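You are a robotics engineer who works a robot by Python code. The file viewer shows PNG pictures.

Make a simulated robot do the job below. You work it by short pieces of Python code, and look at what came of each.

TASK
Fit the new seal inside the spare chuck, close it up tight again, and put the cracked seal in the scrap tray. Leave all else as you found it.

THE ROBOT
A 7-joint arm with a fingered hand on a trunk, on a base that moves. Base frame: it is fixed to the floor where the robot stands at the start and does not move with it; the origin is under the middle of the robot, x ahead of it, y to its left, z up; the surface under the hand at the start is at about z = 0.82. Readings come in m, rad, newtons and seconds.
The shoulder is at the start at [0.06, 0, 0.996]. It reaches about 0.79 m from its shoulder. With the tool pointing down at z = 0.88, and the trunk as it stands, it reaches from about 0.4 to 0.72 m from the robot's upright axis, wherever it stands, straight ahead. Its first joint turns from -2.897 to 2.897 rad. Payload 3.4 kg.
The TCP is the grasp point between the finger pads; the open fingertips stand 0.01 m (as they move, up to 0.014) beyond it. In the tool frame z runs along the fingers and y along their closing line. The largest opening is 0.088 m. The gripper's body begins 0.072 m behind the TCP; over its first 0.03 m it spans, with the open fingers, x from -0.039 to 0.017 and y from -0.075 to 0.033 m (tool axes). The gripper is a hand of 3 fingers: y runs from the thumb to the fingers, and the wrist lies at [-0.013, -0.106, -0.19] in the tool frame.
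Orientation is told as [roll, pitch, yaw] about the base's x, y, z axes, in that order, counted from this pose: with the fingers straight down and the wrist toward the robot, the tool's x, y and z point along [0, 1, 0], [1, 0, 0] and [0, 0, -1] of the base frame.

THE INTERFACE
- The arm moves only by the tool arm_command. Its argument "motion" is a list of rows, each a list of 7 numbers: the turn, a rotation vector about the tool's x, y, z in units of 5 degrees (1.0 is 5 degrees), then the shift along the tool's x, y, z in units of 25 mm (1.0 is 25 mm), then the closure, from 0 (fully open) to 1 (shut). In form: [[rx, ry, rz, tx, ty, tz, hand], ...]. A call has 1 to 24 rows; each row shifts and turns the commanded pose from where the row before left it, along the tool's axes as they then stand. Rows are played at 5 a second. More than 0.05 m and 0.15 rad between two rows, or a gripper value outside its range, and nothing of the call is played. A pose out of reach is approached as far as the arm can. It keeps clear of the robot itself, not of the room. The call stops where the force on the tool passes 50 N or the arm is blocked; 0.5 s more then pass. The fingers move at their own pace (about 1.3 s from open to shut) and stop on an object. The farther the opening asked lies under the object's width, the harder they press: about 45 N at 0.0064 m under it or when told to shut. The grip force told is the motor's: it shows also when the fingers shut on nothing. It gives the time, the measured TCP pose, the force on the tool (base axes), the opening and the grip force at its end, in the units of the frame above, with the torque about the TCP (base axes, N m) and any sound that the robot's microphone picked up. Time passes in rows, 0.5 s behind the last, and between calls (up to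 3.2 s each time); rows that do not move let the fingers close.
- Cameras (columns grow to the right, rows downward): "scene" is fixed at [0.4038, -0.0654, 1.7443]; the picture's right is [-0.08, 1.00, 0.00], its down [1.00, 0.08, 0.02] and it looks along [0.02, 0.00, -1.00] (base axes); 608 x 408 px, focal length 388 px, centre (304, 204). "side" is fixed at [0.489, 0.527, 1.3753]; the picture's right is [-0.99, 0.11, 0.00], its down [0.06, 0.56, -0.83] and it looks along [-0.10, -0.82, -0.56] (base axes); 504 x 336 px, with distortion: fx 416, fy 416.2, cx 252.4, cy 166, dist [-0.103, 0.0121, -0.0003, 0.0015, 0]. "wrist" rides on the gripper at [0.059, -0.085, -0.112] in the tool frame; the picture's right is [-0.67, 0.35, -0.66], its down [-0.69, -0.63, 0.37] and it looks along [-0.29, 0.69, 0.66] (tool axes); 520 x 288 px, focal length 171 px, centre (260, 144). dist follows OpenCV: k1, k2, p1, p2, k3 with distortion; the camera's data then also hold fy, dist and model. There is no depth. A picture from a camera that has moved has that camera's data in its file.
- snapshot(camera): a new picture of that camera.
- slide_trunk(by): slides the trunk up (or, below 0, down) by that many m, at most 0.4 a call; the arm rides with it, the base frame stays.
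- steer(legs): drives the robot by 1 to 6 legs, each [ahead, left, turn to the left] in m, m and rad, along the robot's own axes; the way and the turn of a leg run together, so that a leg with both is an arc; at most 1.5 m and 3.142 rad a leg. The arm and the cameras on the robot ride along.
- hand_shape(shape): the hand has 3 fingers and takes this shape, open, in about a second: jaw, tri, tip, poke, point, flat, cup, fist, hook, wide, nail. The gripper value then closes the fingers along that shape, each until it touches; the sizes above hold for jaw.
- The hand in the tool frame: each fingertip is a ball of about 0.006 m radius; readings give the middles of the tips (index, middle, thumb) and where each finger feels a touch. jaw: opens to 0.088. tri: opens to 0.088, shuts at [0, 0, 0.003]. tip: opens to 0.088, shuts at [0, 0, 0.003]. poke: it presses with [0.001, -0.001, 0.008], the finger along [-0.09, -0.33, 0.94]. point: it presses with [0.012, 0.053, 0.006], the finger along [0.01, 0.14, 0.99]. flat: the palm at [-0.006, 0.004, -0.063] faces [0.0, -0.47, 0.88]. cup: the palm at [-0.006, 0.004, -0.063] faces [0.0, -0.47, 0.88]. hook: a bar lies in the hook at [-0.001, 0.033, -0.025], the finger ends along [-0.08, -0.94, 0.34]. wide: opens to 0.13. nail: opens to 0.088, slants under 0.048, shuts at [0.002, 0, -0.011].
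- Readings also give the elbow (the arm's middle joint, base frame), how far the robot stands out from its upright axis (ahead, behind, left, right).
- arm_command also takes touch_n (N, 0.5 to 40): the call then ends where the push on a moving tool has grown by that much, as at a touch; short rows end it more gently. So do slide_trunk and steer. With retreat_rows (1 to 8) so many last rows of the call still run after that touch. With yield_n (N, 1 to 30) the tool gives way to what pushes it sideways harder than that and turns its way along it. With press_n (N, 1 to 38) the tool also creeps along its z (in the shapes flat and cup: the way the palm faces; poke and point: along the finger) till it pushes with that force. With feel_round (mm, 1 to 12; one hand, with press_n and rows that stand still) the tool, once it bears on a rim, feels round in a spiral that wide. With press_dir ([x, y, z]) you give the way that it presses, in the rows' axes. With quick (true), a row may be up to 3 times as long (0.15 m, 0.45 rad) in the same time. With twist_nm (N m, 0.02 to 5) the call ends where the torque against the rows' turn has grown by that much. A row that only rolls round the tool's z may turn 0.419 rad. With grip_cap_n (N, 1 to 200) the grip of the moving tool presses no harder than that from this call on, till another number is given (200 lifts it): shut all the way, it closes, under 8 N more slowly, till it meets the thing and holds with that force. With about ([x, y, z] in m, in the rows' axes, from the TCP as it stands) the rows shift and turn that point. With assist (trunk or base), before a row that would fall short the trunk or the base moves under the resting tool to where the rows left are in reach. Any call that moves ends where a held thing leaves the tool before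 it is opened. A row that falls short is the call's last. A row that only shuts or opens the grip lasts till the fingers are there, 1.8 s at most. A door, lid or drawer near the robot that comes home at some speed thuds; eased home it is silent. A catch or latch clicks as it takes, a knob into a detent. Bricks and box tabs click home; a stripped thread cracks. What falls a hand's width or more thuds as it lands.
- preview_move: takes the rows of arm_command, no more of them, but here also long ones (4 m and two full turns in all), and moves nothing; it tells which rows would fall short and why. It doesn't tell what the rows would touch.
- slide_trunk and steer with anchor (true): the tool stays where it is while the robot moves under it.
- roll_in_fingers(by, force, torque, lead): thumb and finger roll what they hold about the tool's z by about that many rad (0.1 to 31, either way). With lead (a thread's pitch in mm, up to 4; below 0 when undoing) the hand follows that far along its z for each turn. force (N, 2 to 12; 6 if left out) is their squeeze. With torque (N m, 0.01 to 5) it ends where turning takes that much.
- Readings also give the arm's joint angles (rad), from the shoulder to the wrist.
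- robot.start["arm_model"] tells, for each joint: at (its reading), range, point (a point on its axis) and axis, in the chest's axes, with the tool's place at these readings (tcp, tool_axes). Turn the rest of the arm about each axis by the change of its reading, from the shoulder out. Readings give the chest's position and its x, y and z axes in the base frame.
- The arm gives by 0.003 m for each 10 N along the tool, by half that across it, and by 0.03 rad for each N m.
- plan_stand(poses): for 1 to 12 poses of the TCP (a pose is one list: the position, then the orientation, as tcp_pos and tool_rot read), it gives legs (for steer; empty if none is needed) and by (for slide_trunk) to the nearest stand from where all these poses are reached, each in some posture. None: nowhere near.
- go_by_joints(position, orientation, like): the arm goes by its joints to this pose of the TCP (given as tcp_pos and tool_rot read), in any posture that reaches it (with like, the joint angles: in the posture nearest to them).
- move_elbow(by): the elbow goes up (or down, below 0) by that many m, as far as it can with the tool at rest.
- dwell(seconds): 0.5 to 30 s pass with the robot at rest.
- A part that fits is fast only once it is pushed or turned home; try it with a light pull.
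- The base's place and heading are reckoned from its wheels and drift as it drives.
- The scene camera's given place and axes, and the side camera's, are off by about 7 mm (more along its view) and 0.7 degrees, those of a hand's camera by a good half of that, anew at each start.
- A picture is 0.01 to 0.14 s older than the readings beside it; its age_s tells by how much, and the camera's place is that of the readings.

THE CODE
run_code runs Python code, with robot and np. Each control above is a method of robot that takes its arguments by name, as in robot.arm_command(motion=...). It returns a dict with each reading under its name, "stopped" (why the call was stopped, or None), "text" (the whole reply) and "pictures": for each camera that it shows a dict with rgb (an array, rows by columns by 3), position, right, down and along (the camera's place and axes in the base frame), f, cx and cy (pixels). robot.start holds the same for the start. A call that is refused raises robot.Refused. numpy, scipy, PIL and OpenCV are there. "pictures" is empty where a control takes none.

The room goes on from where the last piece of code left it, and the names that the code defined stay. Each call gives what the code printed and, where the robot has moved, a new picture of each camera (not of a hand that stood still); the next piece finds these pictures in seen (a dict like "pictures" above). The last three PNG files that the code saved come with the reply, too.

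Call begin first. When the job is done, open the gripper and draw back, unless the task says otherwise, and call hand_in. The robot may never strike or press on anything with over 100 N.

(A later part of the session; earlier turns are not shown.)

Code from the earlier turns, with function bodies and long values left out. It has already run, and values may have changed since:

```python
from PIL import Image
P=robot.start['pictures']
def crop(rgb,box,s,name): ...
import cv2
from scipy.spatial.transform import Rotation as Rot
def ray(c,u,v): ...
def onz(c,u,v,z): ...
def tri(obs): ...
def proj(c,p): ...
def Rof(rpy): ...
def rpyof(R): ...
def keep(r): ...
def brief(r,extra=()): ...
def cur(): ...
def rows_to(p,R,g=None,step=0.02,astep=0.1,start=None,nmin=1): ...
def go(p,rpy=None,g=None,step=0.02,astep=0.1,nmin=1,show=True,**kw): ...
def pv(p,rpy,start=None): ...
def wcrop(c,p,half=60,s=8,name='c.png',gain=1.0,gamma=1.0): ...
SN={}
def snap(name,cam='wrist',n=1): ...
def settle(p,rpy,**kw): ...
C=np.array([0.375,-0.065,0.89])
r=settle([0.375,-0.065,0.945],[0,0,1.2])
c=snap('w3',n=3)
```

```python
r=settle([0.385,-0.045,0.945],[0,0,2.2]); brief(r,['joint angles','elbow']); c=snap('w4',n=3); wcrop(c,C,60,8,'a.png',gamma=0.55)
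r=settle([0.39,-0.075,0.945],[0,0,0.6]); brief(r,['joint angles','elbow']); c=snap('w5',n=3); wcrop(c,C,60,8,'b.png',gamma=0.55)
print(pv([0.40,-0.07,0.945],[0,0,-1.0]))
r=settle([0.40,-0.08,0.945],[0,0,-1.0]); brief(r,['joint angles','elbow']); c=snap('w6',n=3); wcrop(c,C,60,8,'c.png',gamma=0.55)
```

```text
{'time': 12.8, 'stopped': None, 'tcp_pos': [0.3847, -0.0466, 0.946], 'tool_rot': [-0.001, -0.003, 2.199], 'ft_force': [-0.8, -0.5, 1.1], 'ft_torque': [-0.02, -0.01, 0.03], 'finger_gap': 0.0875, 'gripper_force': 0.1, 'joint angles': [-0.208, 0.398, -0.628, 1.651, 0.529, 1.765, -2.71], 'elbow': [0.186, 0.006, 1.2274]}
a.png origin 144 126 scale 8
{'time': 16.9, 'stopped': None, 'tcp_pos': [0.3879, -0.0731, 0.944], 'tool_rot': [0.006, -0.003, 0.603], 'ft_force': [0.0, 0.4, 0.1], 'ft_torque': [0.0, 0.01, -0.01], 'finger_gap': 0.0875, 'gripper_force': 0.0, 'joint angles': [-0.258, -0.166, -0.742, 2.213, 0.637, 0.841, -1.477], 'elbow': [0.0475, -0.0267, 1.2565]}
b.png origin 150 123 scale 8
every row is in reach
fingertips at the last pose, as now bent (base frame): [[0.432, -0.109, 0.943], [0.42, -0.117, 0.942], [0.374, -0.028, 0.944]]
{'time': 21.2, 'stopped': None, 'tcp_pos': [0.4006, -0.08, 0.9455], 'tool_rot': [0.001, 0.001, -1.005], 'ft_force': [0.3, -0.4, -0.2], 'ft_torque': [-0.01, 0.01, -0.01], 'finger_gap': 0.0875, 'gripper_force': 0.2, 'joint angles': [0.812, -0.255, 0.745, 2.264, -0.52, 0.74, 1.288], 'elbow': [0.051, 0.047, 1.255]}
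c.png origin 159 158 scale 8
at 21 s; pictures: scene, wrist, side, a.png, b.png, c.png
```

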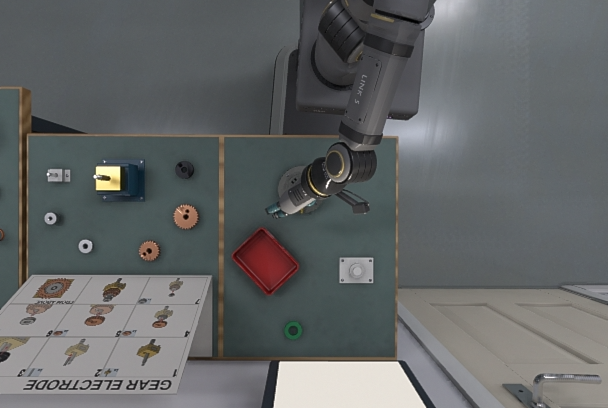

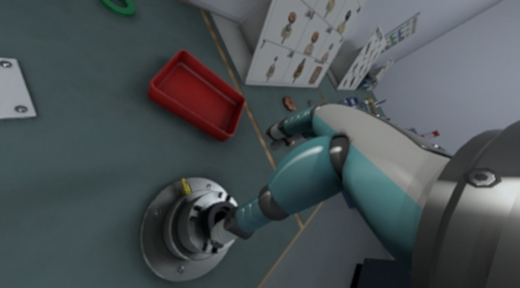

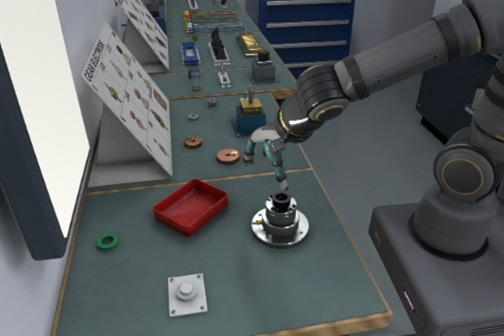

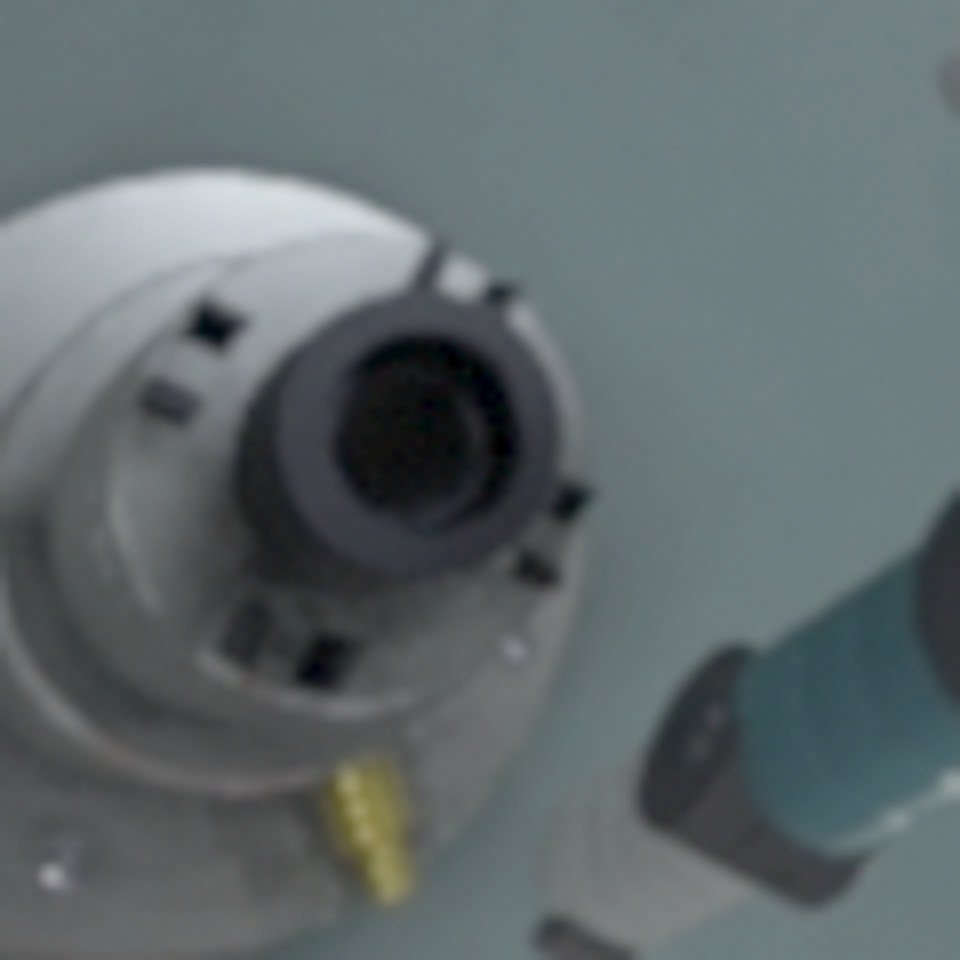

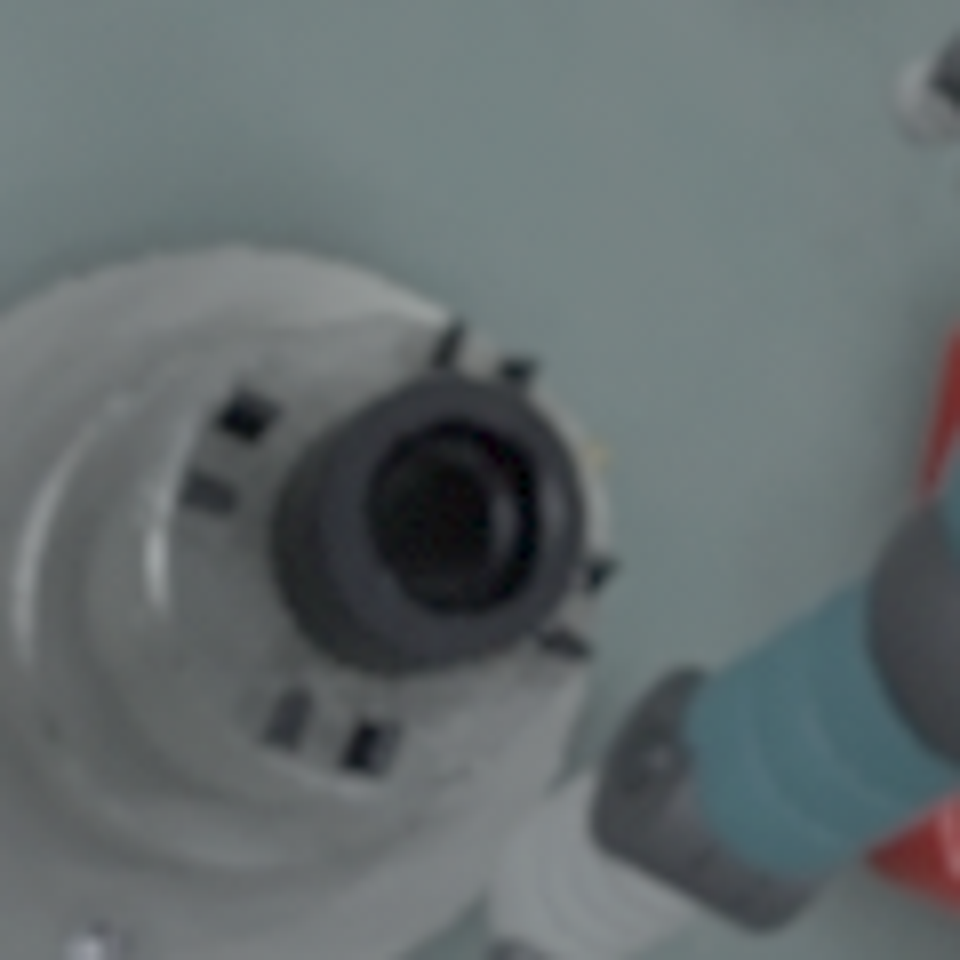

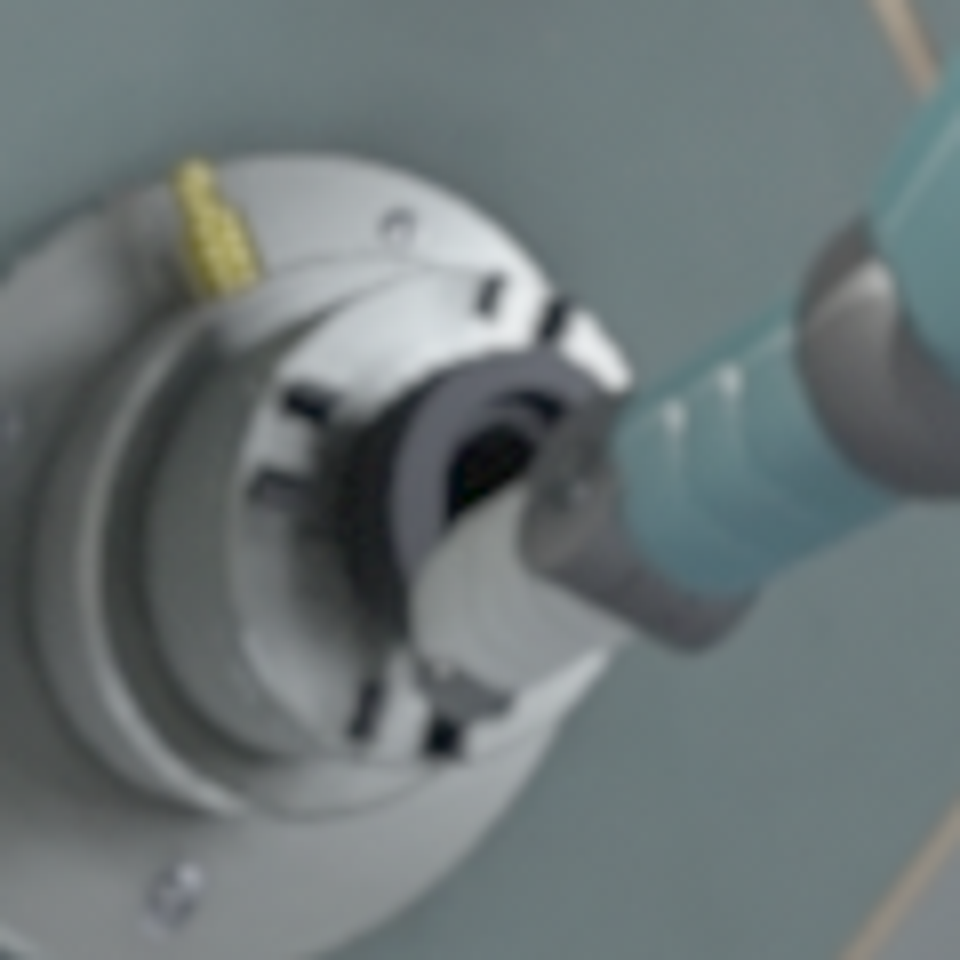

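```python
PEG=np.array([0.555,0.075,0.835]); NS=np.array([0.707,-0.06,0.825])
r=settle([0.47,-0.02,0.96],[0,0,0]); 
r=settle([0.56,0.06,0.90],[0,0,0]); brief(r,['joint angles','elbow']); c=snap('p1',n=3); wcrop(c,PEG,60,8,'a.png',gamma=0.8)
r=settle([0.57,0.075,0.89],[0,0,1.0]); brief(r,['joint angles','elbow']); c=snap('p2',n=3); wcrop(c,PEG,60,8,'b.png',gamma=0.8)
r=settle([0.62,0.0,0.91],[0,0,0]);
r=settle([0.68,-0.06,0.88],[0,0,0]); brief(r,['joint angles','elbow']); c=snap('s1',n=3); wcrop(c,NS,40,12,'c.png',gamma=0.7)
```

```text
{'time': 26.9, 'stopped': None, 'tcp_pos': [0.5611, 0.0608, 0.8993], 'tool_rot': [0.003, -0.001, 0.002], 'ft_force': [0.7, 0.5, -0.5], 'ft_torque': [0.06, 0.01, -0.03], 'finger_gap': 0.0875, 'gripper_force': 0.0, 'joint angles': [0.082, 0.344, 0.229, 1.813, -0.387, 0.37, 0.426], 'elbow': [0.1758, -0.0017, 1.23]}
a.png origin 148 125 scale 8
{'time': 30.6, 'stopped': None, 'tcp_pos': [0.5681, 0.0742, 0.8912], 'tool_rot': [-0.006, 0.002, 0.996], 'ft_force': [0.3, -0.6, 0.0], 'ft_torque': [-0.01, -0.02, 0.01], 'finger_gap': 0.0875, 'gripper_force': 0.0, 'joint angles': [0.695, 0.801, 0.963, 1.478, -0.134, 0.75, -0.951], 'elbow': [0.2311, -0.1078, 1.1656]}
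b.png origin 150 128 scale 8
{'time': 35.8, 'stopped': None, 'tcp_pos': [0.6797, -0.0597, 0.8793], 'tool_rot': [0.001, -0.001, 0.002], 'ft_force': [0.7, -0.4, 0.4], 'ft_torque': [-0.01, -0.01, 0.01], 'finger_gap': 0.0875, 'gripper_force': 0.1, 'joint angles': [0.325, 0.857, 0.33, 1.093, -0.243, 0.586, -0.03], 'elbow': [0.2718, -0.0591, 1.1407]}
c.png origin 196 129 scale 12
at 36 s; pictures: scene, wrist, side, a.png, b.png, c.png
```

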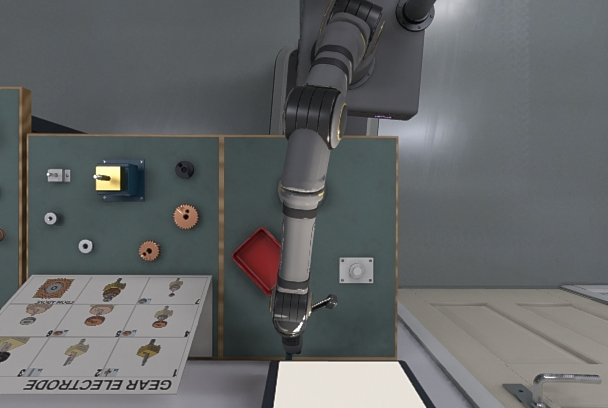

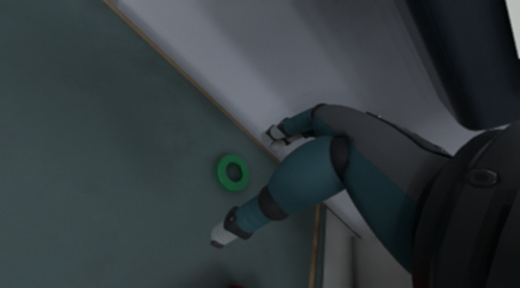

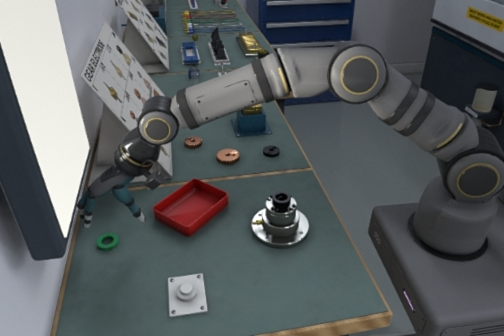

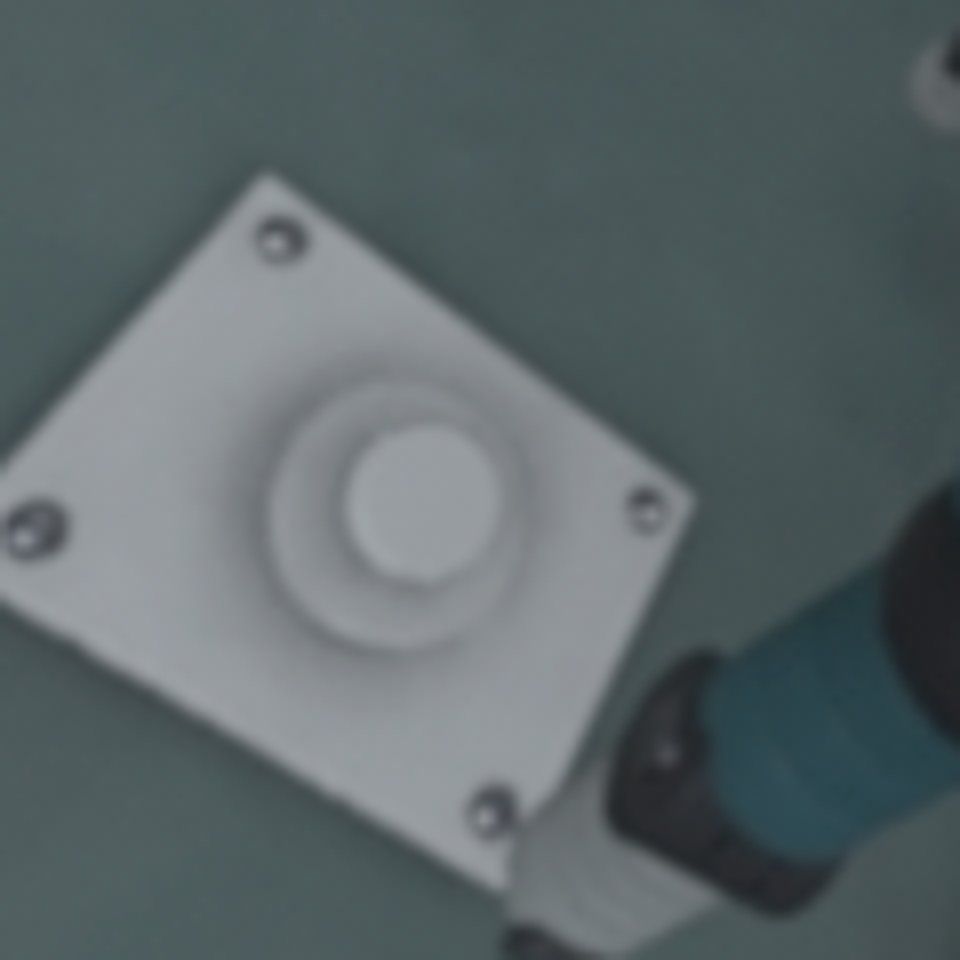

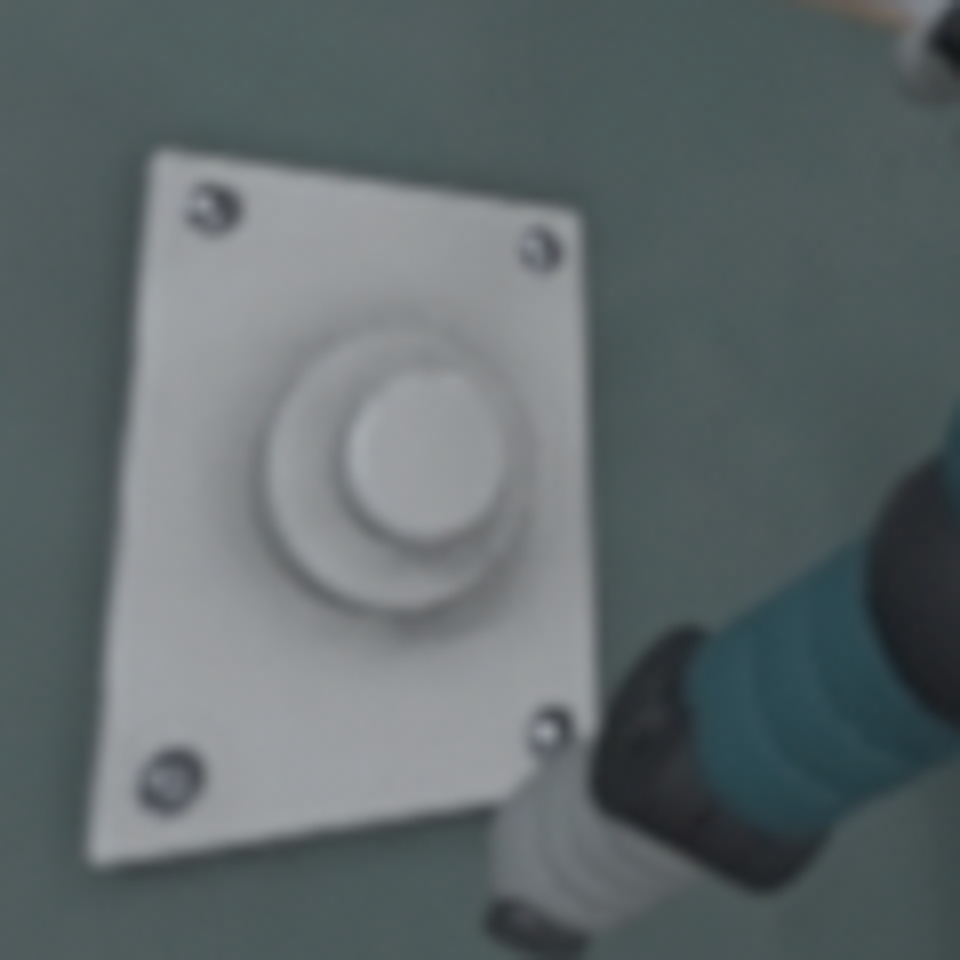

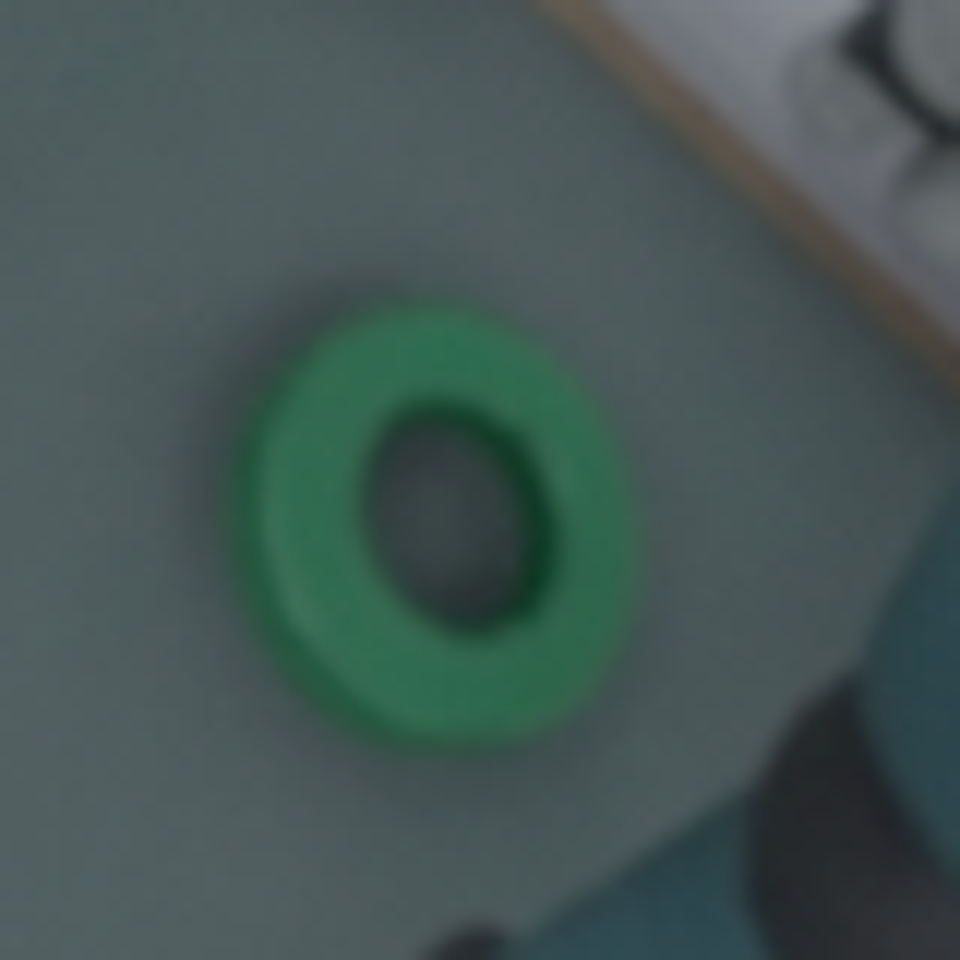

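```python
from scipy.optimize import least_squares
from scipy.ndimage import map_coordinates, gaussian_filter
SN['w0']=dict(P['wrist']); SN['w0']['tcp']=(np.array(robot.start['tcp_pos']),Rof(robot.start['tool_rot']))
def corr(c,x):
    p,R=c['tcp']; d=dict(c)
    dR=R@Rot.from_rotvec(x[3:6]).as_matrix()@R.T
    d['position']=np.array(c['position'])+R@x[:3]
    for k in('right','down','along'): d[k]=dR@np.array(c[k])
    return d
def pt(o,s,X,Y): return (o[0]+X/s,o[1]+Y/s)
pts={'A':[('p1',pt((148,125),8,281,240)),('p2',pt((150,128),8,540,250))],
'B':[('p1',pt((148,125),8,647,510)),('p2',pt((150,128),8,550,731))],
'C':[('p1',pt((148,125),8,493,810)),('p2',pt((150,128),8,171,780))],
'D':[('p1',pt((148,125),8,36,530)),('p2',pt((150,128),8,213,210))],
'peg':[('p1',pt((148,125),8,425,500)),('p2',pt((150,128),8,428,453))],
'cap':[('w1',pt((76,139),7,437,535)),('w2',pt((164,128),8,495,503)),('w3',pt((163,129),8,451,481)),('w4',pt((144,126),8,428,434)),('w5',pt((150,123),8,456,517)),('w0',pt((50,0),6,437,228))],
'seal':[('s1',pt((196,129),12,460,515)),('w0',pt((50,0),6,1024,190))]}
for k,v in pts.items(): print(k,tri([(SN[n],*uv) for n,uv in v]))
crop(SN['w1']['rgb'],(95,15,275,105),7,'a.png')
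crop(SN['w3']['rgb'],(240,200,360,288),7,'b.png')
Image.fromarray(np.vstack([np.hstack([SN['w2']['rgb'],SN['w4']['rgb']]),np.hstack([SN['w5']['rgb'],SN['p1']['rgb']]),np.hstack([SN['p2']['rgb'],SN['w6']['rgb']])])).save('c.png')
```

```text
A (array([0.5713, 0.1149, 0.8186]), [0.0004940932265841799, 0.0004940932265840789])
B (array([0.5765, 0.0449, 0.8176]), [0.0006110829515344334, 0.0006110829515343544])
C (array([0.5281, 0.0413, 0.816 ]), [0.0007172913734541397, 0.0007172913734541023])
D (array([0.5229, 0.1115, 0.8179]), [0.0007098654972490021, 0.0007098654972490563])
peg (array([0.5496, 0.0784, 0.8312]), [0.0004967744159669828, 0.0004967744159670378])
cap (array([ 0.3684, -0.067 ,  0.8976]), [0.0032994691865910098, 0.001518019776095264, 0.0014161055196609516, 0.006272475797860698, 0.0024560877060079834, 0.006281115621719])
seal (array([ 0.6972, -0.0579,  0.8369]), [0.002551014348311878, 0.002551014348311754])
at 36 s; pictures: a.png, b.png, c.png
```

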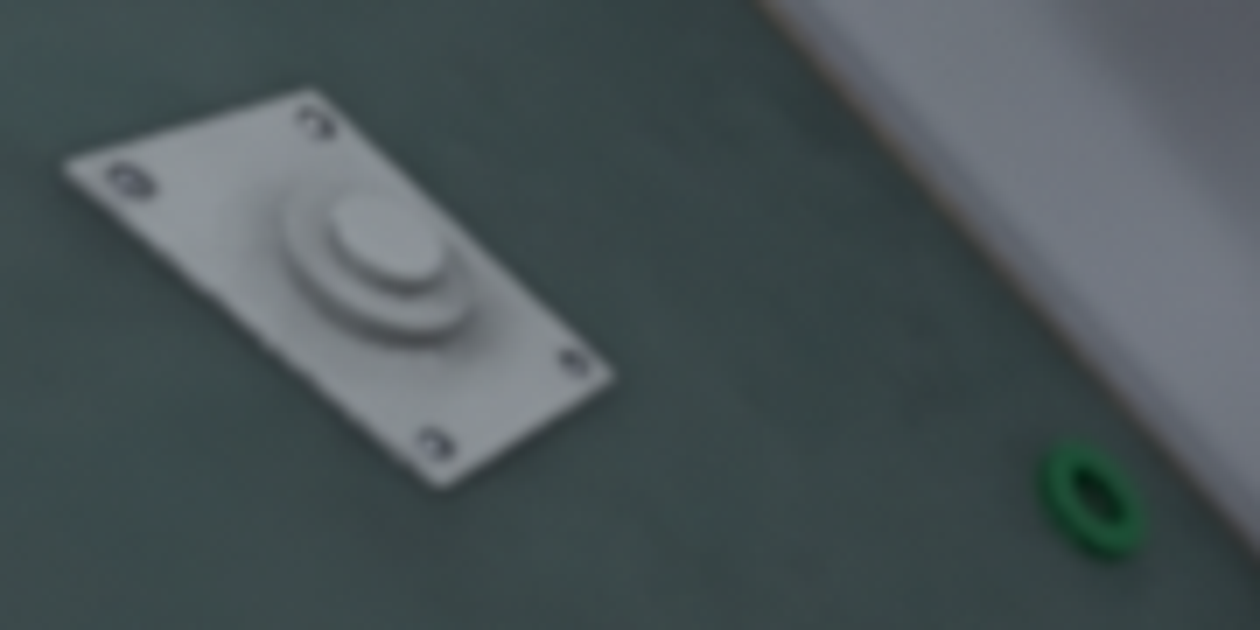

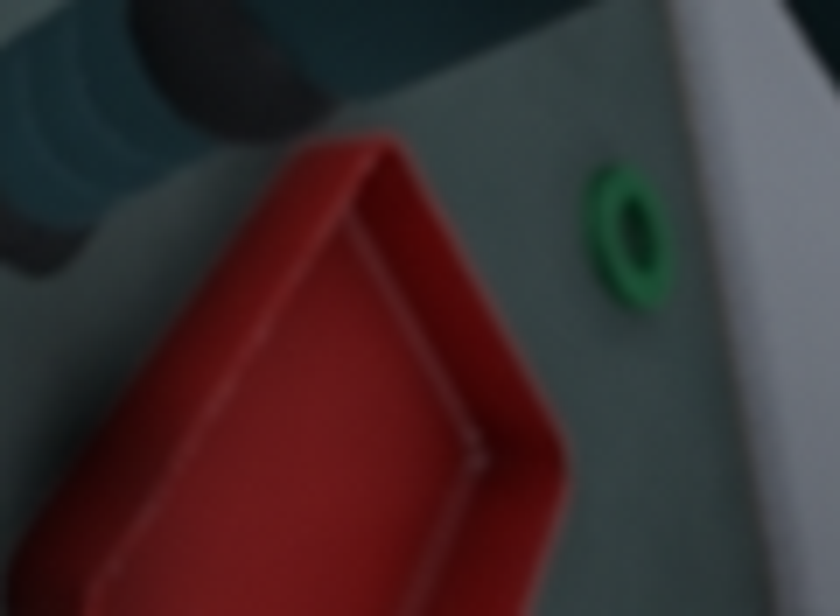

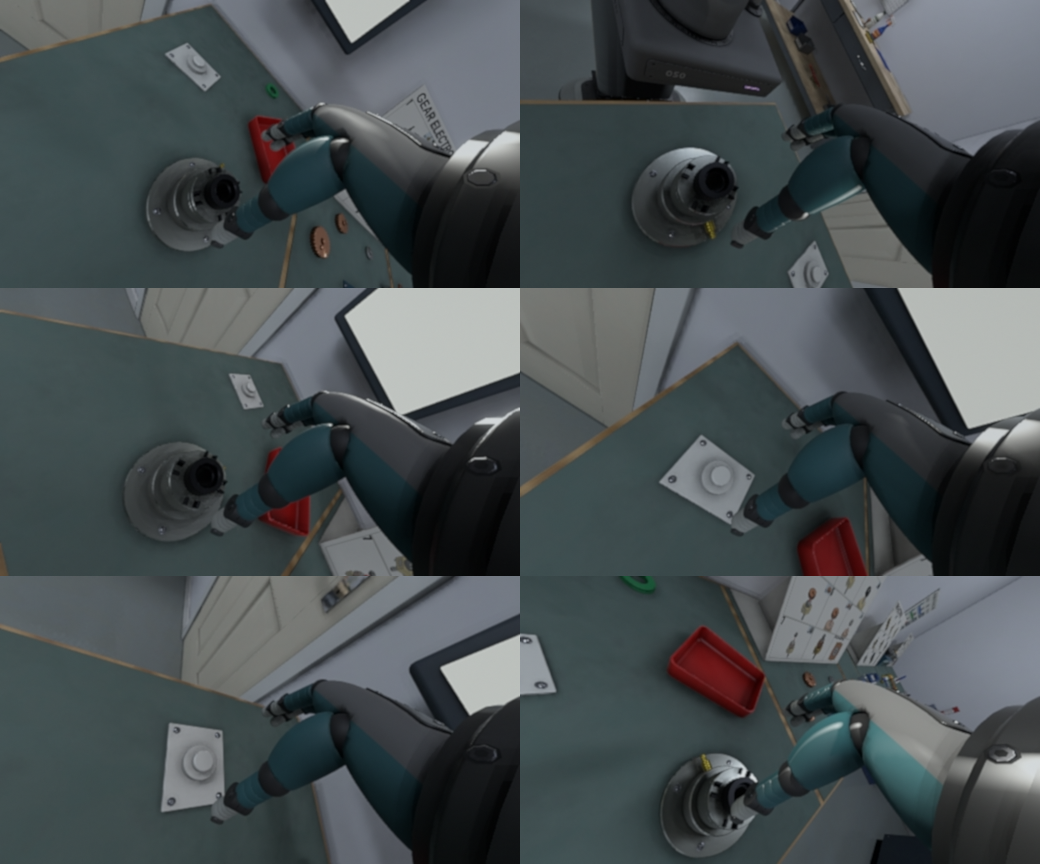

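```python
def tile(items,name,cols=2):
    ims=[]
    for n,box,s in items:
        rgb=(np.clip((SN[n]['rgb']/255.)**0.75,0,1)*255).astype(np.uint8)
        im=Image.fromarray(rgb).crop(box); ims.append(im.resize((im.width*s,im.height*s),Image.BICUBIC))
    w,h=ims[0].size; rows=(len(ims)+cols-1)//cols
    T=Image.new('RGB',(w*cols,h*rows))
    for i,im in enumerate(ims): T.paste(im,((i%cols)*w,(i//cols)*h))
    T.save(name)
tile([('w2',(160,35,230,105),8),('w4',(255,218,325,288),8),('w5',(210,70,280,140),8),('w6',(0,50,70,120),8)],'a.png')
```

```text
at 36 s; pictures: a.png
```

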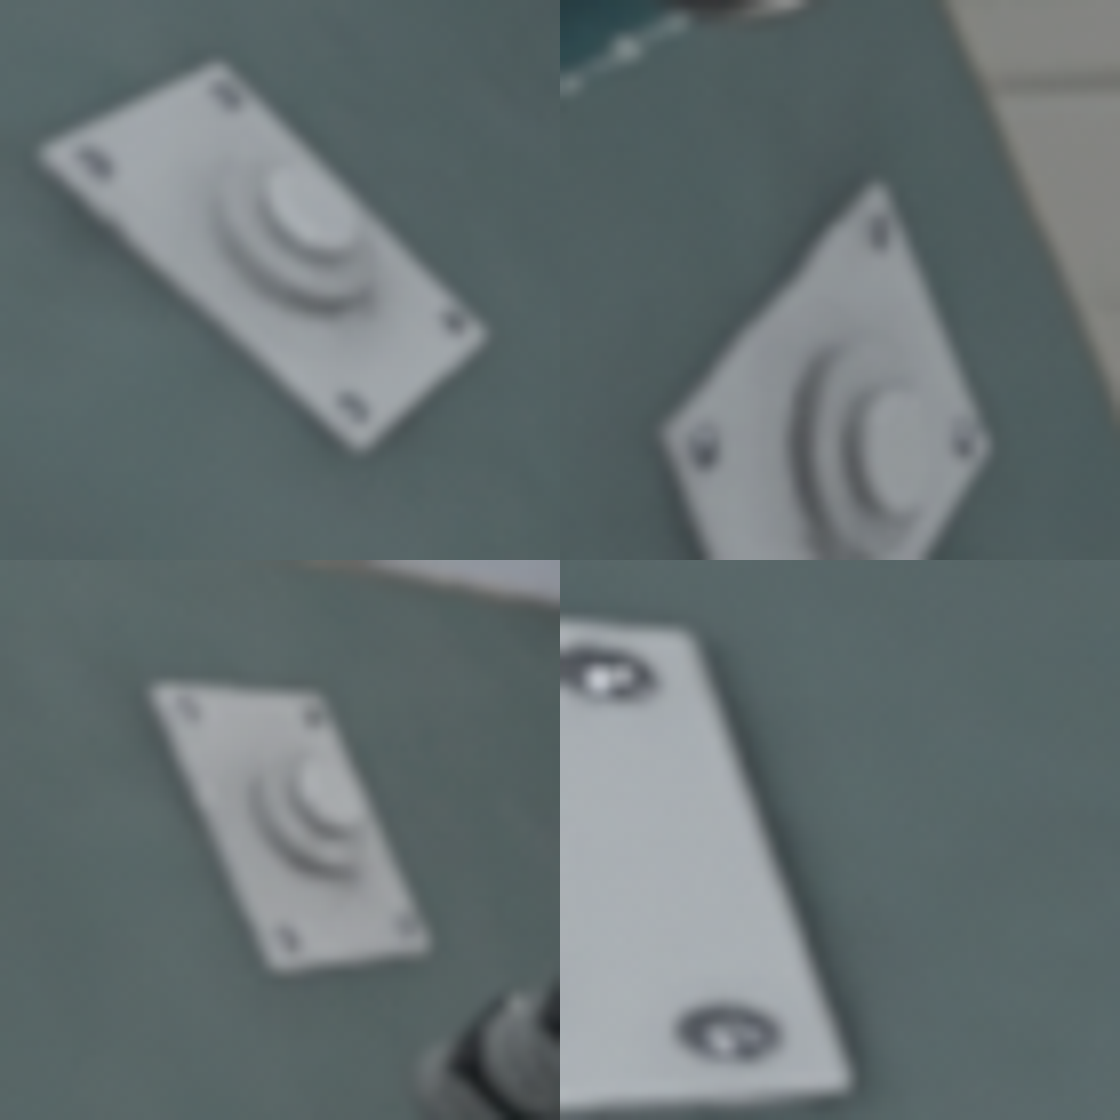

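```python
add={'w2':((160,35),8,dict(D=(95,163),A=(227,93),B=(455,321),C=(353,407),peg=(312,210))),
'w4':((255,218),8,dict(D=(318,230),A=(403,441),C=(145,450),peg=(337,447))),
'w5':((210,70),8,dict(D=(188,148),A=(315,155),B=(405,363),C=(288,380),peg=(333,233))),
'w6':((0,50),8,dict(B=(45,115),C=(168,473))),
'w1':((95,15),7,dict(D=(131,181),A=(315,123),B=(574,362),C=(435,444),peg=(390,232),seal=(1096,494))),
'w3':((240,200),7,dict(seal=(637,233)))}
for n,(o,s,d) in add.items():
    for k,xy in d.items(): pts[k].append((n,pt(o,s,*xy)))
def bundle(pts,verbose=True,pose_sig=(0.0004,0.001)):
    keys=list(pts); views=sorted({n for v in pts.values() for n,_ in v})
    x0=np.concatenate([np.zeros(6)]+[tri([(SN[n],*uv) for n,uv in pts[k]])[0] for k in keys]+[np.zeros(6*len(views))])
    def res(x):
        out=[x[:3]/0.004,x[3:6]/0.007]
        cs={}
        for j,n in enumerate(views):
            e=x[6+3*len(keys)+6*j:][:6]; out+= [e[:3]/pose_sig[0],e[3:]/pose_sig[1]]
            cs[n]=corr(SN[n],x[:6]+e)
        for i,k in enumerate(keys):
            for n,uv in pts[k]: out.append((proj(cs[n],x[6+3*i:9+3*i])[0]-uv)/0.3)
        return np.concatenate(out)
    s=least_squares(res,x0,loss='soft_l1',x_scale=0.001)
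    cov=np.linalg.inv(s.jac.T@s.jac); sd=np.sqrt(np.diag(cov))
    print('cam',s.x[:6],sd[:6],'cost',s.cost)
    out={}
    for i,k in enumerate(keys):
        out[k]=s.x[6+3*i:9+3*i]
        if verbose: print(k,out[k],sd[6+3*i:9+3*i],[ (n,np.round(proj(corr(SN[n],s.x[:6]),out[k])[0]-uv,1).tolist()) for n,uv in pts[k]])
    return s.x[:6],out
CX,PT=bundle(pts)
```

```text
cam [-0.0054  0.0052  0.0007  0.0097 -0.0034 -0.0092] [0.0004 0.0006 0.0041 0.0025 0.0015 0.002 ] cost 22.911568988302683
A [0.5711 0.1098 0.8275] [0.0009 0.0006 0.0043] [('p1', [0.8, -0.5]), ('p2', [-0.3, 0.8]), ('w2', [-0.3, 0.2]), ('w4', [0.3, -0.4]), ('w5', [-0.5, -0.6]), ('w1', [0.0, -0.4])]
B [0.5761 0.0438 0.8277] [0.0008 0.0005 0.0043] [('p1', [0.5, -0.5]), ('p2', [-0.4, 1.2]), ('w2', [-0.4, 0.1]), ('w5', [-0.0, -0.3]), ('w6', [-0.5, 0.3]), ('w1', [-0.1, -0.3])]
C [0.5304 0.0403 0.8273] [0.0006 0.0005 0.0042] [('p1', [0.7, -0.7]), ('p2', [-0.5, 1.1]), ('w2', [-0.2, 0.1]), ('w4', [0.2, -0.4]), ('w5', [-0.2, -0.8]), ('w6', [-0.4, 0.4]), ('w1', [0.1, -0.2])]
D [0.5252 0.1061 0.8273] [0.0006 0.0006 0.0042] [('p1', [0.9, -0.6]), ('p2', [-0.5, 0.9]), ('w2', [-0.5, 0.0]), ('w4', [0.3, 0.2]), ('w5', [-0.2, -0.6]), ('w1', [-0.1, -0.3])]
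peg [0.5503 0.0752 0.8411] [0.0007 0.0005 0.0042] [('p1', [0.8, -0.6]), ('p2', [-0.5, 0.9]), ('w2', [-0.2, -0.3]), ('w4', [0.2, 0.2]), ('w5', [-0.4, -0.7]), ('w1', [-0.5, 0.0])]
cap [ 0.3709 -0.0692  0.901 ] [0.0004 0.0003 0.0041] [('w1', [0.1, -0.1]), ('w2', [-0.7, 0.3]), ('w3', [-0.9, 1.2]), ('w4', [0.5, -0.5]), ('w5', [-0.1, -2.0]), ('w0', [1.0, 0.2])]
seal [ 0.7012 -0.0618  0.8321] [0.0011 0.0007 0.0044] [('s1', [-0.1, -0.0]), ('w0', [0.4, 0.1]), ('w1', [0.0, -0.0]), ('w3', [-0.1, 0.5])]
at 36 s; pictures: none, as the robot has not moved
```

```python
for n,c in SN.items():
    p,R=c['tcp']; print(n,R.T@(c['position']-p),R.T@c['along'],R.T@c['right'])
def cc(n): return corr(SN[n],CX)
def circ(ctr,r,n=72):
    a=np.linspace(0,2*np.pi,n,endpoint=False); return np.array(ctr)+r*np.stack([np.cos(a),np.sin(a),0*a],1)
def vcam(c,target,half=0.06,N=800,gamma=0.6,gain=1.0):
    # upright virtual camera looking at target
    o=np.array(c['position']); a=np.array(target)-o; dist=np.linalg.norm(a); a/=dist
    rgt=np.cross(a,[0,0,1.]); rgt/=np.linalg.norm(rgt); dn=np.cross(a,rgt)
    f=N/2/(half/dist)
    v=dict(position=o,right=rgt,down=dn,along=a,f=f,cx=N/2,cy=N/2)
    uu,vv=np.meshgrid(np.arange(N)+.5,np.arange(N)+.5)
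    pts3=o+a+((uu-N/2)/f)[...,None]*rgt+((vv-N/2)/f)[...,None]*dn
    q=proj(c,pts3.reshape(-1,3)).reshape(N,N,2).astype(np.float32)-0.5
    im=cv2.remap(c['rgb'],q[...,0],q[...,1],cv2.INTER_CUBIC)
    v['rgb']=(np.clip((im/255.)**gamma*gain,0,1)*255).astype(np.uint8); return v
def draw(v,circles=(),points=(),name=None):
    im=v['rgb'].copy()
    for ctr,r,*col in circles:
        for q in proj(v,circ(ctr,r,60)): cv2.circle(im,(int(q[0]),int(q[1])),1,col[0] if col else (255,0,0),-1)
    for p in points:
        q=proj(v,p)[0]; cv2.drawMarker(im,(int(q[0]),int(q[1])),(255,255,0),cv2.MARKER_CROSS,12,1)
    if name: Image.fromarray(im).save(name)
    return im
CC=PT['cap'].copy()
def at(z,c=None): c=CC if c is None else c; return [c[0],c[1],z]
ims=[draw(vcam(cc(n),at(0.865),0.065,600),[(at(0.901),0.017),(at(0.901),0.0105)]) for n in('w0','w2','w5','w6')]
Image.fromarray(np.vstack([np.hstack(ims[:2]),np.hstack(ims[2:])])).save('a.png')
c=snap('d1','side',n=4); Image.fromarray(vcam(c,at(0.865)+np.array([0.012,0,0]),0.07,900,gamma=0.7)['rgb']).save('b.png')
```

```text
w1 [ 0.0593 -0.0867 -0.1125] [-0.2846  0.6959  0.6593] [-0.6698  0.3478 -0.6561]
w2 [ 0.0591 -0.0855 -0.1106] [-0.2847  0.6951  0.6601] [-0.6694  0.3488 -0.656 ]
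w3 [ 0.0604 -0.0847 -0.113 ] [-0.2846  0.6956  0.6596] [-0.6704  0.3474 -0.6557]
w4 [ 0.0597 -0.084  -0.1117] [-0.2869  0.6945  0.6599] [-0.6694  0.3474 -0.6567]
w5 [ 0.0573 -0.0858 -0.1112] [-0.2858  0.6953  0.6594] [-0.6694  0.3474 -0.6566]
w6 [ 0.0596 -0.085  -0.1129] [-0.2855  0.696   0.6589] [-0.6685  0.3481 -0.6573]
p1 [ 0.0594 -0.0873 -0.1119] [-0.2851  0.6946  0.6604] [-0.6697  0.3486 -0.6557]
p2 [ 0.0593 -0.0841 -0.113 ] [-0.285   0.6953  0.6597] [-0.6689  0.3487 -0.6564]
s1 [ 0.06   -0.087  -0.1123] [-0.2851  0.6948  0.6603] [-0.6692  0.349  -0.656 ]
w0 [ 0.0589 -0.0855 -0.1114] [-0.284   0.6955  0.66  ] [-0.6696  0.3489 -0.6558]
at 36 s; pictures: a.png, b.png
```

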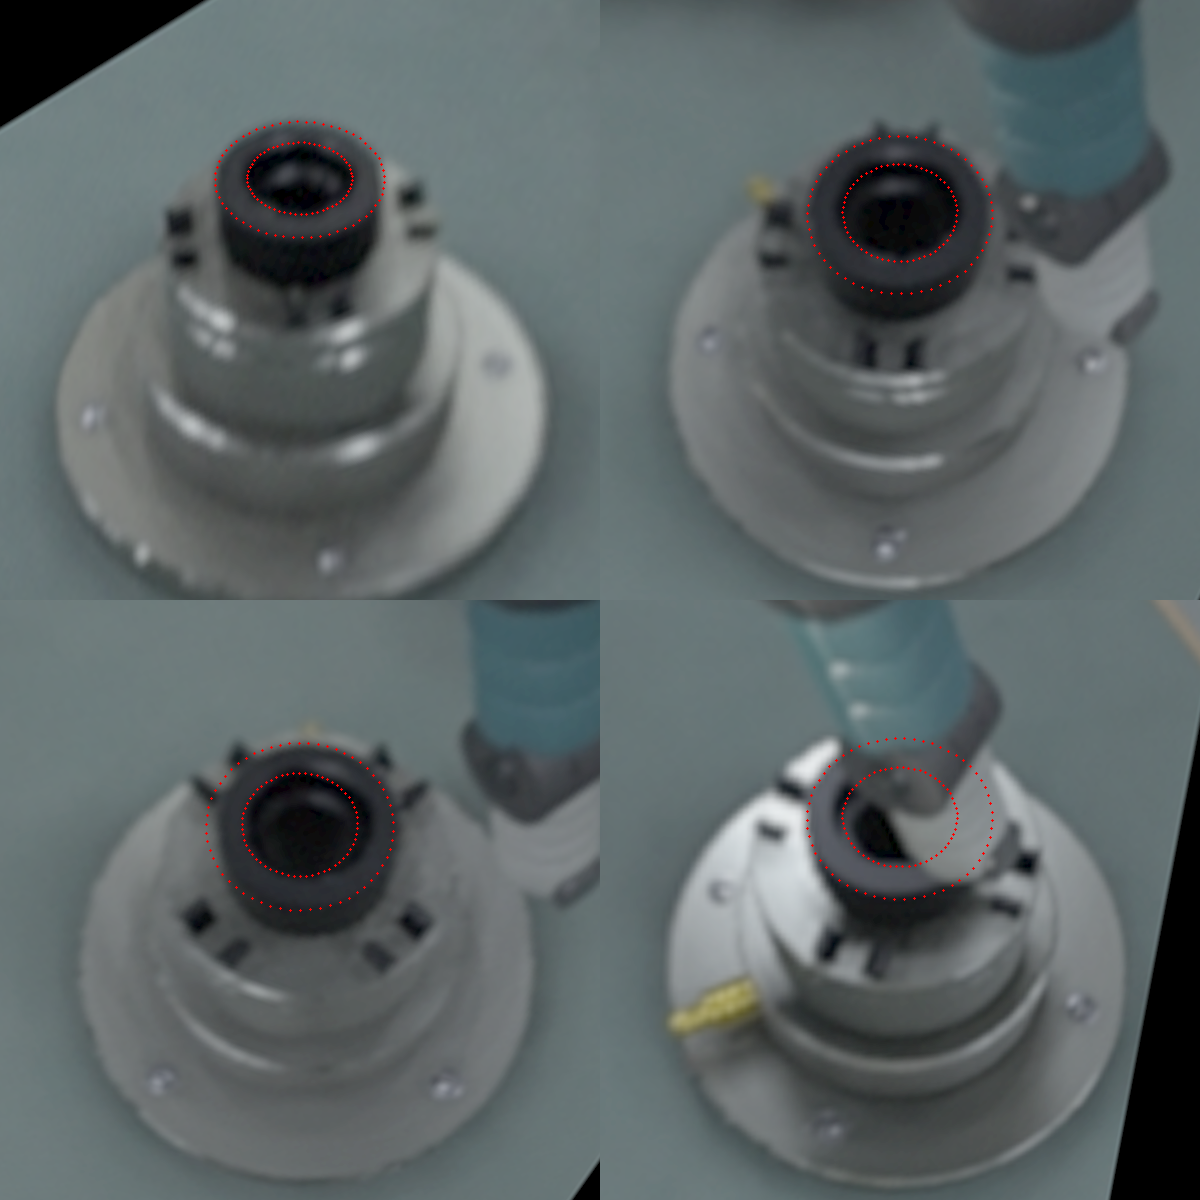

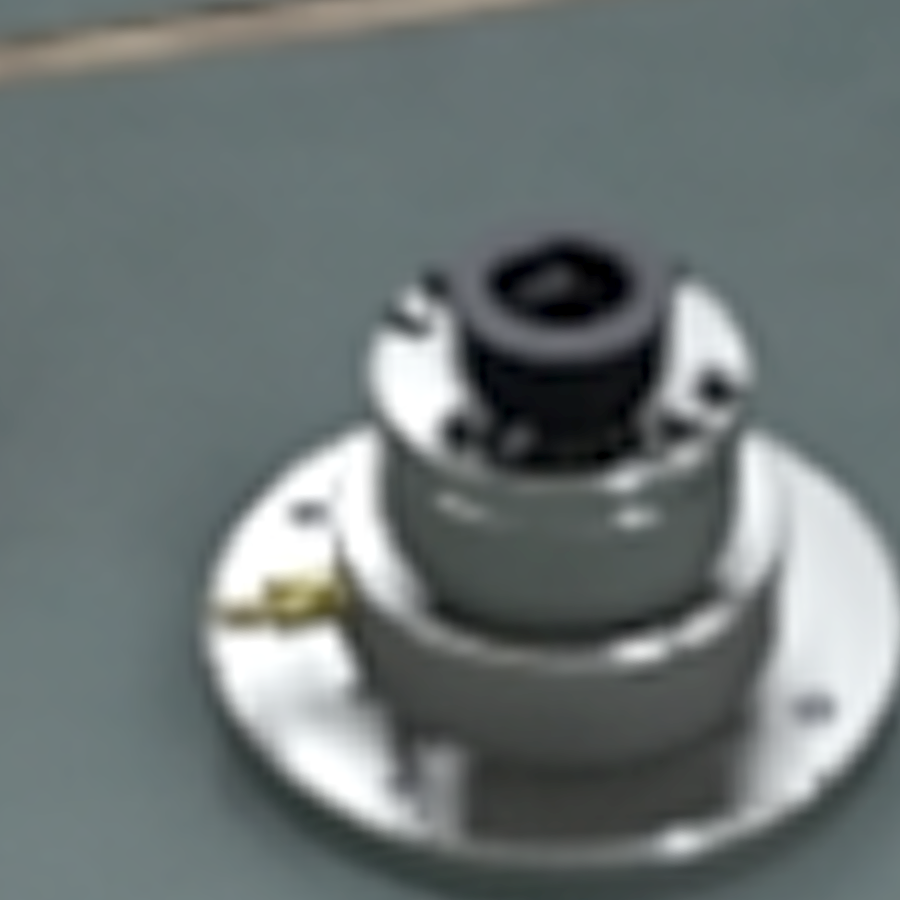

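```python
rel=np.mean([c['tcp'][1].T@(c['position']-c['tcp'][0]) for n,c in SN.items() if n!='d1'],0)
relR=Rot.from_matrix([c['tcp'][1].T@np.array([c['right'],c['down'],c['along']]).T for n,c in SN.items() if n!='d1']).mean().as_matrix()
print(rel)
SN0={n:dict(c) for n,c in SN.items()}
for w in (0,0.5,1.0):
    for n,c in SN0.items():
        if n=='d1': continue
        p,R=c['tcp']; d=dict(c); d['position']=(1-w)*c['position']+w*(p+R@rel); SN[n]=d
    print(w); x,o=bundle(pts,False); print(o['cap'],o['peg'],o['seal'])
SN.update(SN0)
for i in range(4):
    r=robot.dwell(seconds=0.5); s=robot.snapshot(camera='wrist'); print(r['tcp_pos'],s['pictures']['wrist']['position'],s.get('tcp_pos'))
print(s['text'])
```

```text
[ 0.0593 -0.0856 -0.112 ]
0
cam [-0.0054  0.0052  0.0007  0.0097 -0.0034 -0.0092] [0.0004 0.0006 0.0041 0.0025 0.0015 0.002 ] cost 22.911568988302683
[ 0.3709 -0.0692  0.901 ] [0.5503 0.0752 0.8411] [ 0.7012 -0.0618  0.8321]
0.5
cam [-0.0056  0.0059  0.0006  0.0122 -0.0024 -0.007 ] [0.0004 0.0006 0.0041 0.0025 0.0015 0.002 ] cost 19.6682374367645
[ 0.3714 -0.0692  0.901 ] [0.551  0.0749 0.8406] [ 0.7025 -0.0625  0.8307]
1.0
cam [-0.0059  0.0069  0.0002  0.0151 -0.0011 -0.0035] [0.0004 0.0006 0.004  0.0025 0.0016 0.0019] cost 24.141223991141032
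[ 0.3719 -0.0694  0.9012] [0.552  0.0744 0.8402] [ 0.7043 -0.0636  0.8291]
[0.6797, -0.0596, 0.8794] [ 0.5925 -0.      0.9917] None
[0.6797, -0.0596, 0.8794] [ 0.5925 -0.      0.9917] None
[0.6797, -0.0596, 0.8794] [ 0.5925 -0.      0.9917] None
[0.6797, -0.0596, 0.8794] [ 0.5925 -0.      0.9917] None
taken
at 38 s; pictures: scene, wrist, side
```

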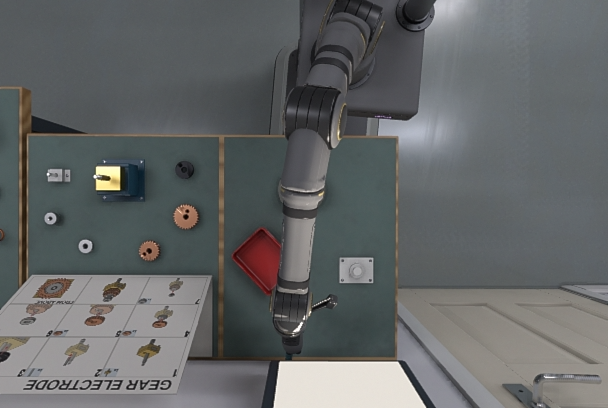

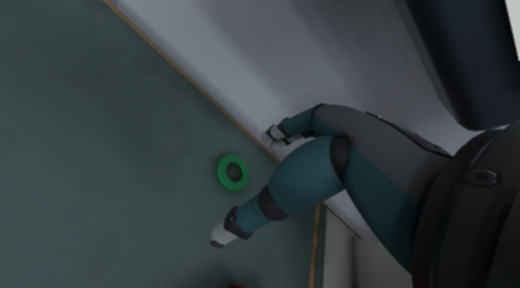

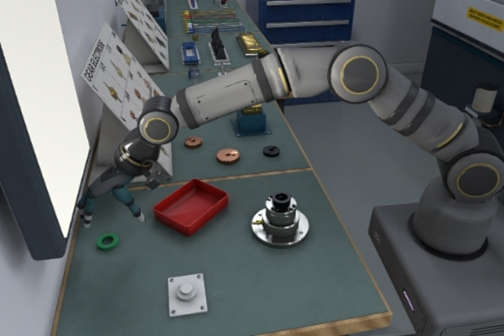

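```python
def fuse(c):
    p,R=c['tcp']; d=dict(c); d['position']=0.5*c['position']+0.5*(p+R@rel); d['tcp']=(d['position']-R@rel,R); return d
for n in SN0:
    if n!='d1': SN[n]=fuse(SN0[n])
_snap=snap
def snap(name,cam='wrist',n=3):
    c=_snap(name,cam,n)
    if cam=='wrist': SN[name]=fuse(c)
    return SN[name]
r=settle([0.66,-0.01,0.87],[0,0,0],g=0.0)
c=snap('s2')
r=go([0.64,0.01,0.85],[0,0,0],g=0.9,nmin=8); print(r['text'])
r=go([0.64,0.01,0.815],[0,0,0],step=0.002,touch_n=2.5); print(r['text'])
r=keep(robot.dwell(seconds=0.6)); brief(r,['fingertips'])
c=snap('t1')
r=go(cur()[0]+[0,0,0.03])
```

```text
{'time': 41.5, 'stopped': None, 'tcp_pos': [0.6415, 0.0105, 0.8504], 'tool_rot': [0.001, -0.001, 0.002], 'ft_force': [0.0, 0.4, 0.7], 'ft_torque': [0.0, 0.02, 0.0], 'finger_gap': 0.0079, 'gripper_force': 0.0}
time: 41.5
tcp_pos: [0.6415, 0.0105, 0.8504]
tool_rot: [0.001, -0.001, 0.002]
ft_force: [0.0, 0.4, 0.7]
ft_torque: [0.0, 0.02, 0.0]
finger_gap: 0.0079
gripper_force: 0.0
shape: jaw
fingertips: [[0.0053, 0.0101, 0.0031], [-0.0089, 0.0095, 0.0033], [0.0006, -0.0107, 0.0017]]
joint angles: [0.152, 0.705, 0.208, 1.428, -0.297, 0.384, 0.199]
elbow: [0.2536, -0.0202, 1.1719]
joints allow a turn about the tool's z of: [1.396, -1.222]
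trunk travel left (down, up): [-0.469, 0.121]
robot x, y, heading: [-0.0012, -0.0013, -0.001]
stands out: [0.685, 0.245, 0.239, 0.237]
chest position: [-0.0005, 0.0008, 0.9957]
chest axes: [[1.0, 0.0, -0.0001], [0.0, 1.0, -0.0005], [0.0001, 0.0005, 1.0]]
{'time': 44.6, 'stopped': "stopped in row 13: the force on the tool changed by as much as was asked; the commanded pose now lies on the row's line, as far along as the tool got", 'tcp_pos': [0.6396, 0.0107, 0.8297], 'tool_rot': [0.0, 0.0, -0.006], 'ft_force': [0.7, -1.1, 0.9], 'ft_torque': [0.02, -0.01, 0.03], 'finger_gap': 0.008, 'gripper_force': 0.1}
time: 44.6
tcp_pos: [0.6396, 0.0107, 0.8297]
tool_rot: [0.0, 0.0, -0.006]
ft_force: [0.7, -1.1, 0.9]
ft_torque: [0.02, -0.01, 0.03]
finger_gap: 0.008
gripper_force: 0.1
shape: jaw
fingertips: [[0.0053, 0.0101, 0.0031], [-0.0089, 0.0095, 0.0033], [0.0001, -0.0115, 0.003]]
touch: [[0.0077, 0.0109, 0.0108], -, [0.0027, -0.0134, 0.0095]]
joint angles: [0.127, 0.735, 0.175, 1.445, -0.305, 0.333, 0.227]
elbow: [0.2585, -0.0195, 1.1675]
joints allow a turn about the tool's z of: [1.396, -1.222]
trunk travel left (down, up): [-0.469, 0.121]
robot x, y, heading: [-0.0012, -0.0013, -0.001]
stands out: [0.684, 0.245, 0.239, 0.236]
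chest position: [-0.0006, 0.0007, 0.9957]
chest axes: [[1.0, 0.0, 0.0], [0.0, 1.0, -0.0004], [0.0, 0.0004, 1.0]]
stopped in row 13: the force on the tool changed by as much as was asked; the commanded pose now lies on the row's line, as far along as the tool got
{'time': 45.2, 'stopped': None, 'tcp_pos': [0.6395, 0.0109, 0.8297], 'tool_rot': [-0.002, 0.0, -0.005], 'ft_force': [-0.4, -0.7, 1.7], 'ft_torque': [0.01, -0.02, -0.02], 'finger_gap': 0.0087, 'gripper_force': 0.1, 'fingertips': [[0.005, 0.0106, 0.0029], [-0.0089, 0.0095, 0.0033], [0.0001, -0.0115, 0.003]]}
{'time': 46.0, 'stopped': None, 'tcp_pos': [0.6401, 0.0087, 0.8602], 'tool_rot': [-0.002, -0.001, -0.005], 'ft_force': [0.1, 0.2, 0.0], 'ft_torque': [-0.01, -0.03, -0.02], 'finger_gap': 0.0087, 'gripper_force': 0.1}
at 46 s; pictures: scene, wrist, side
```

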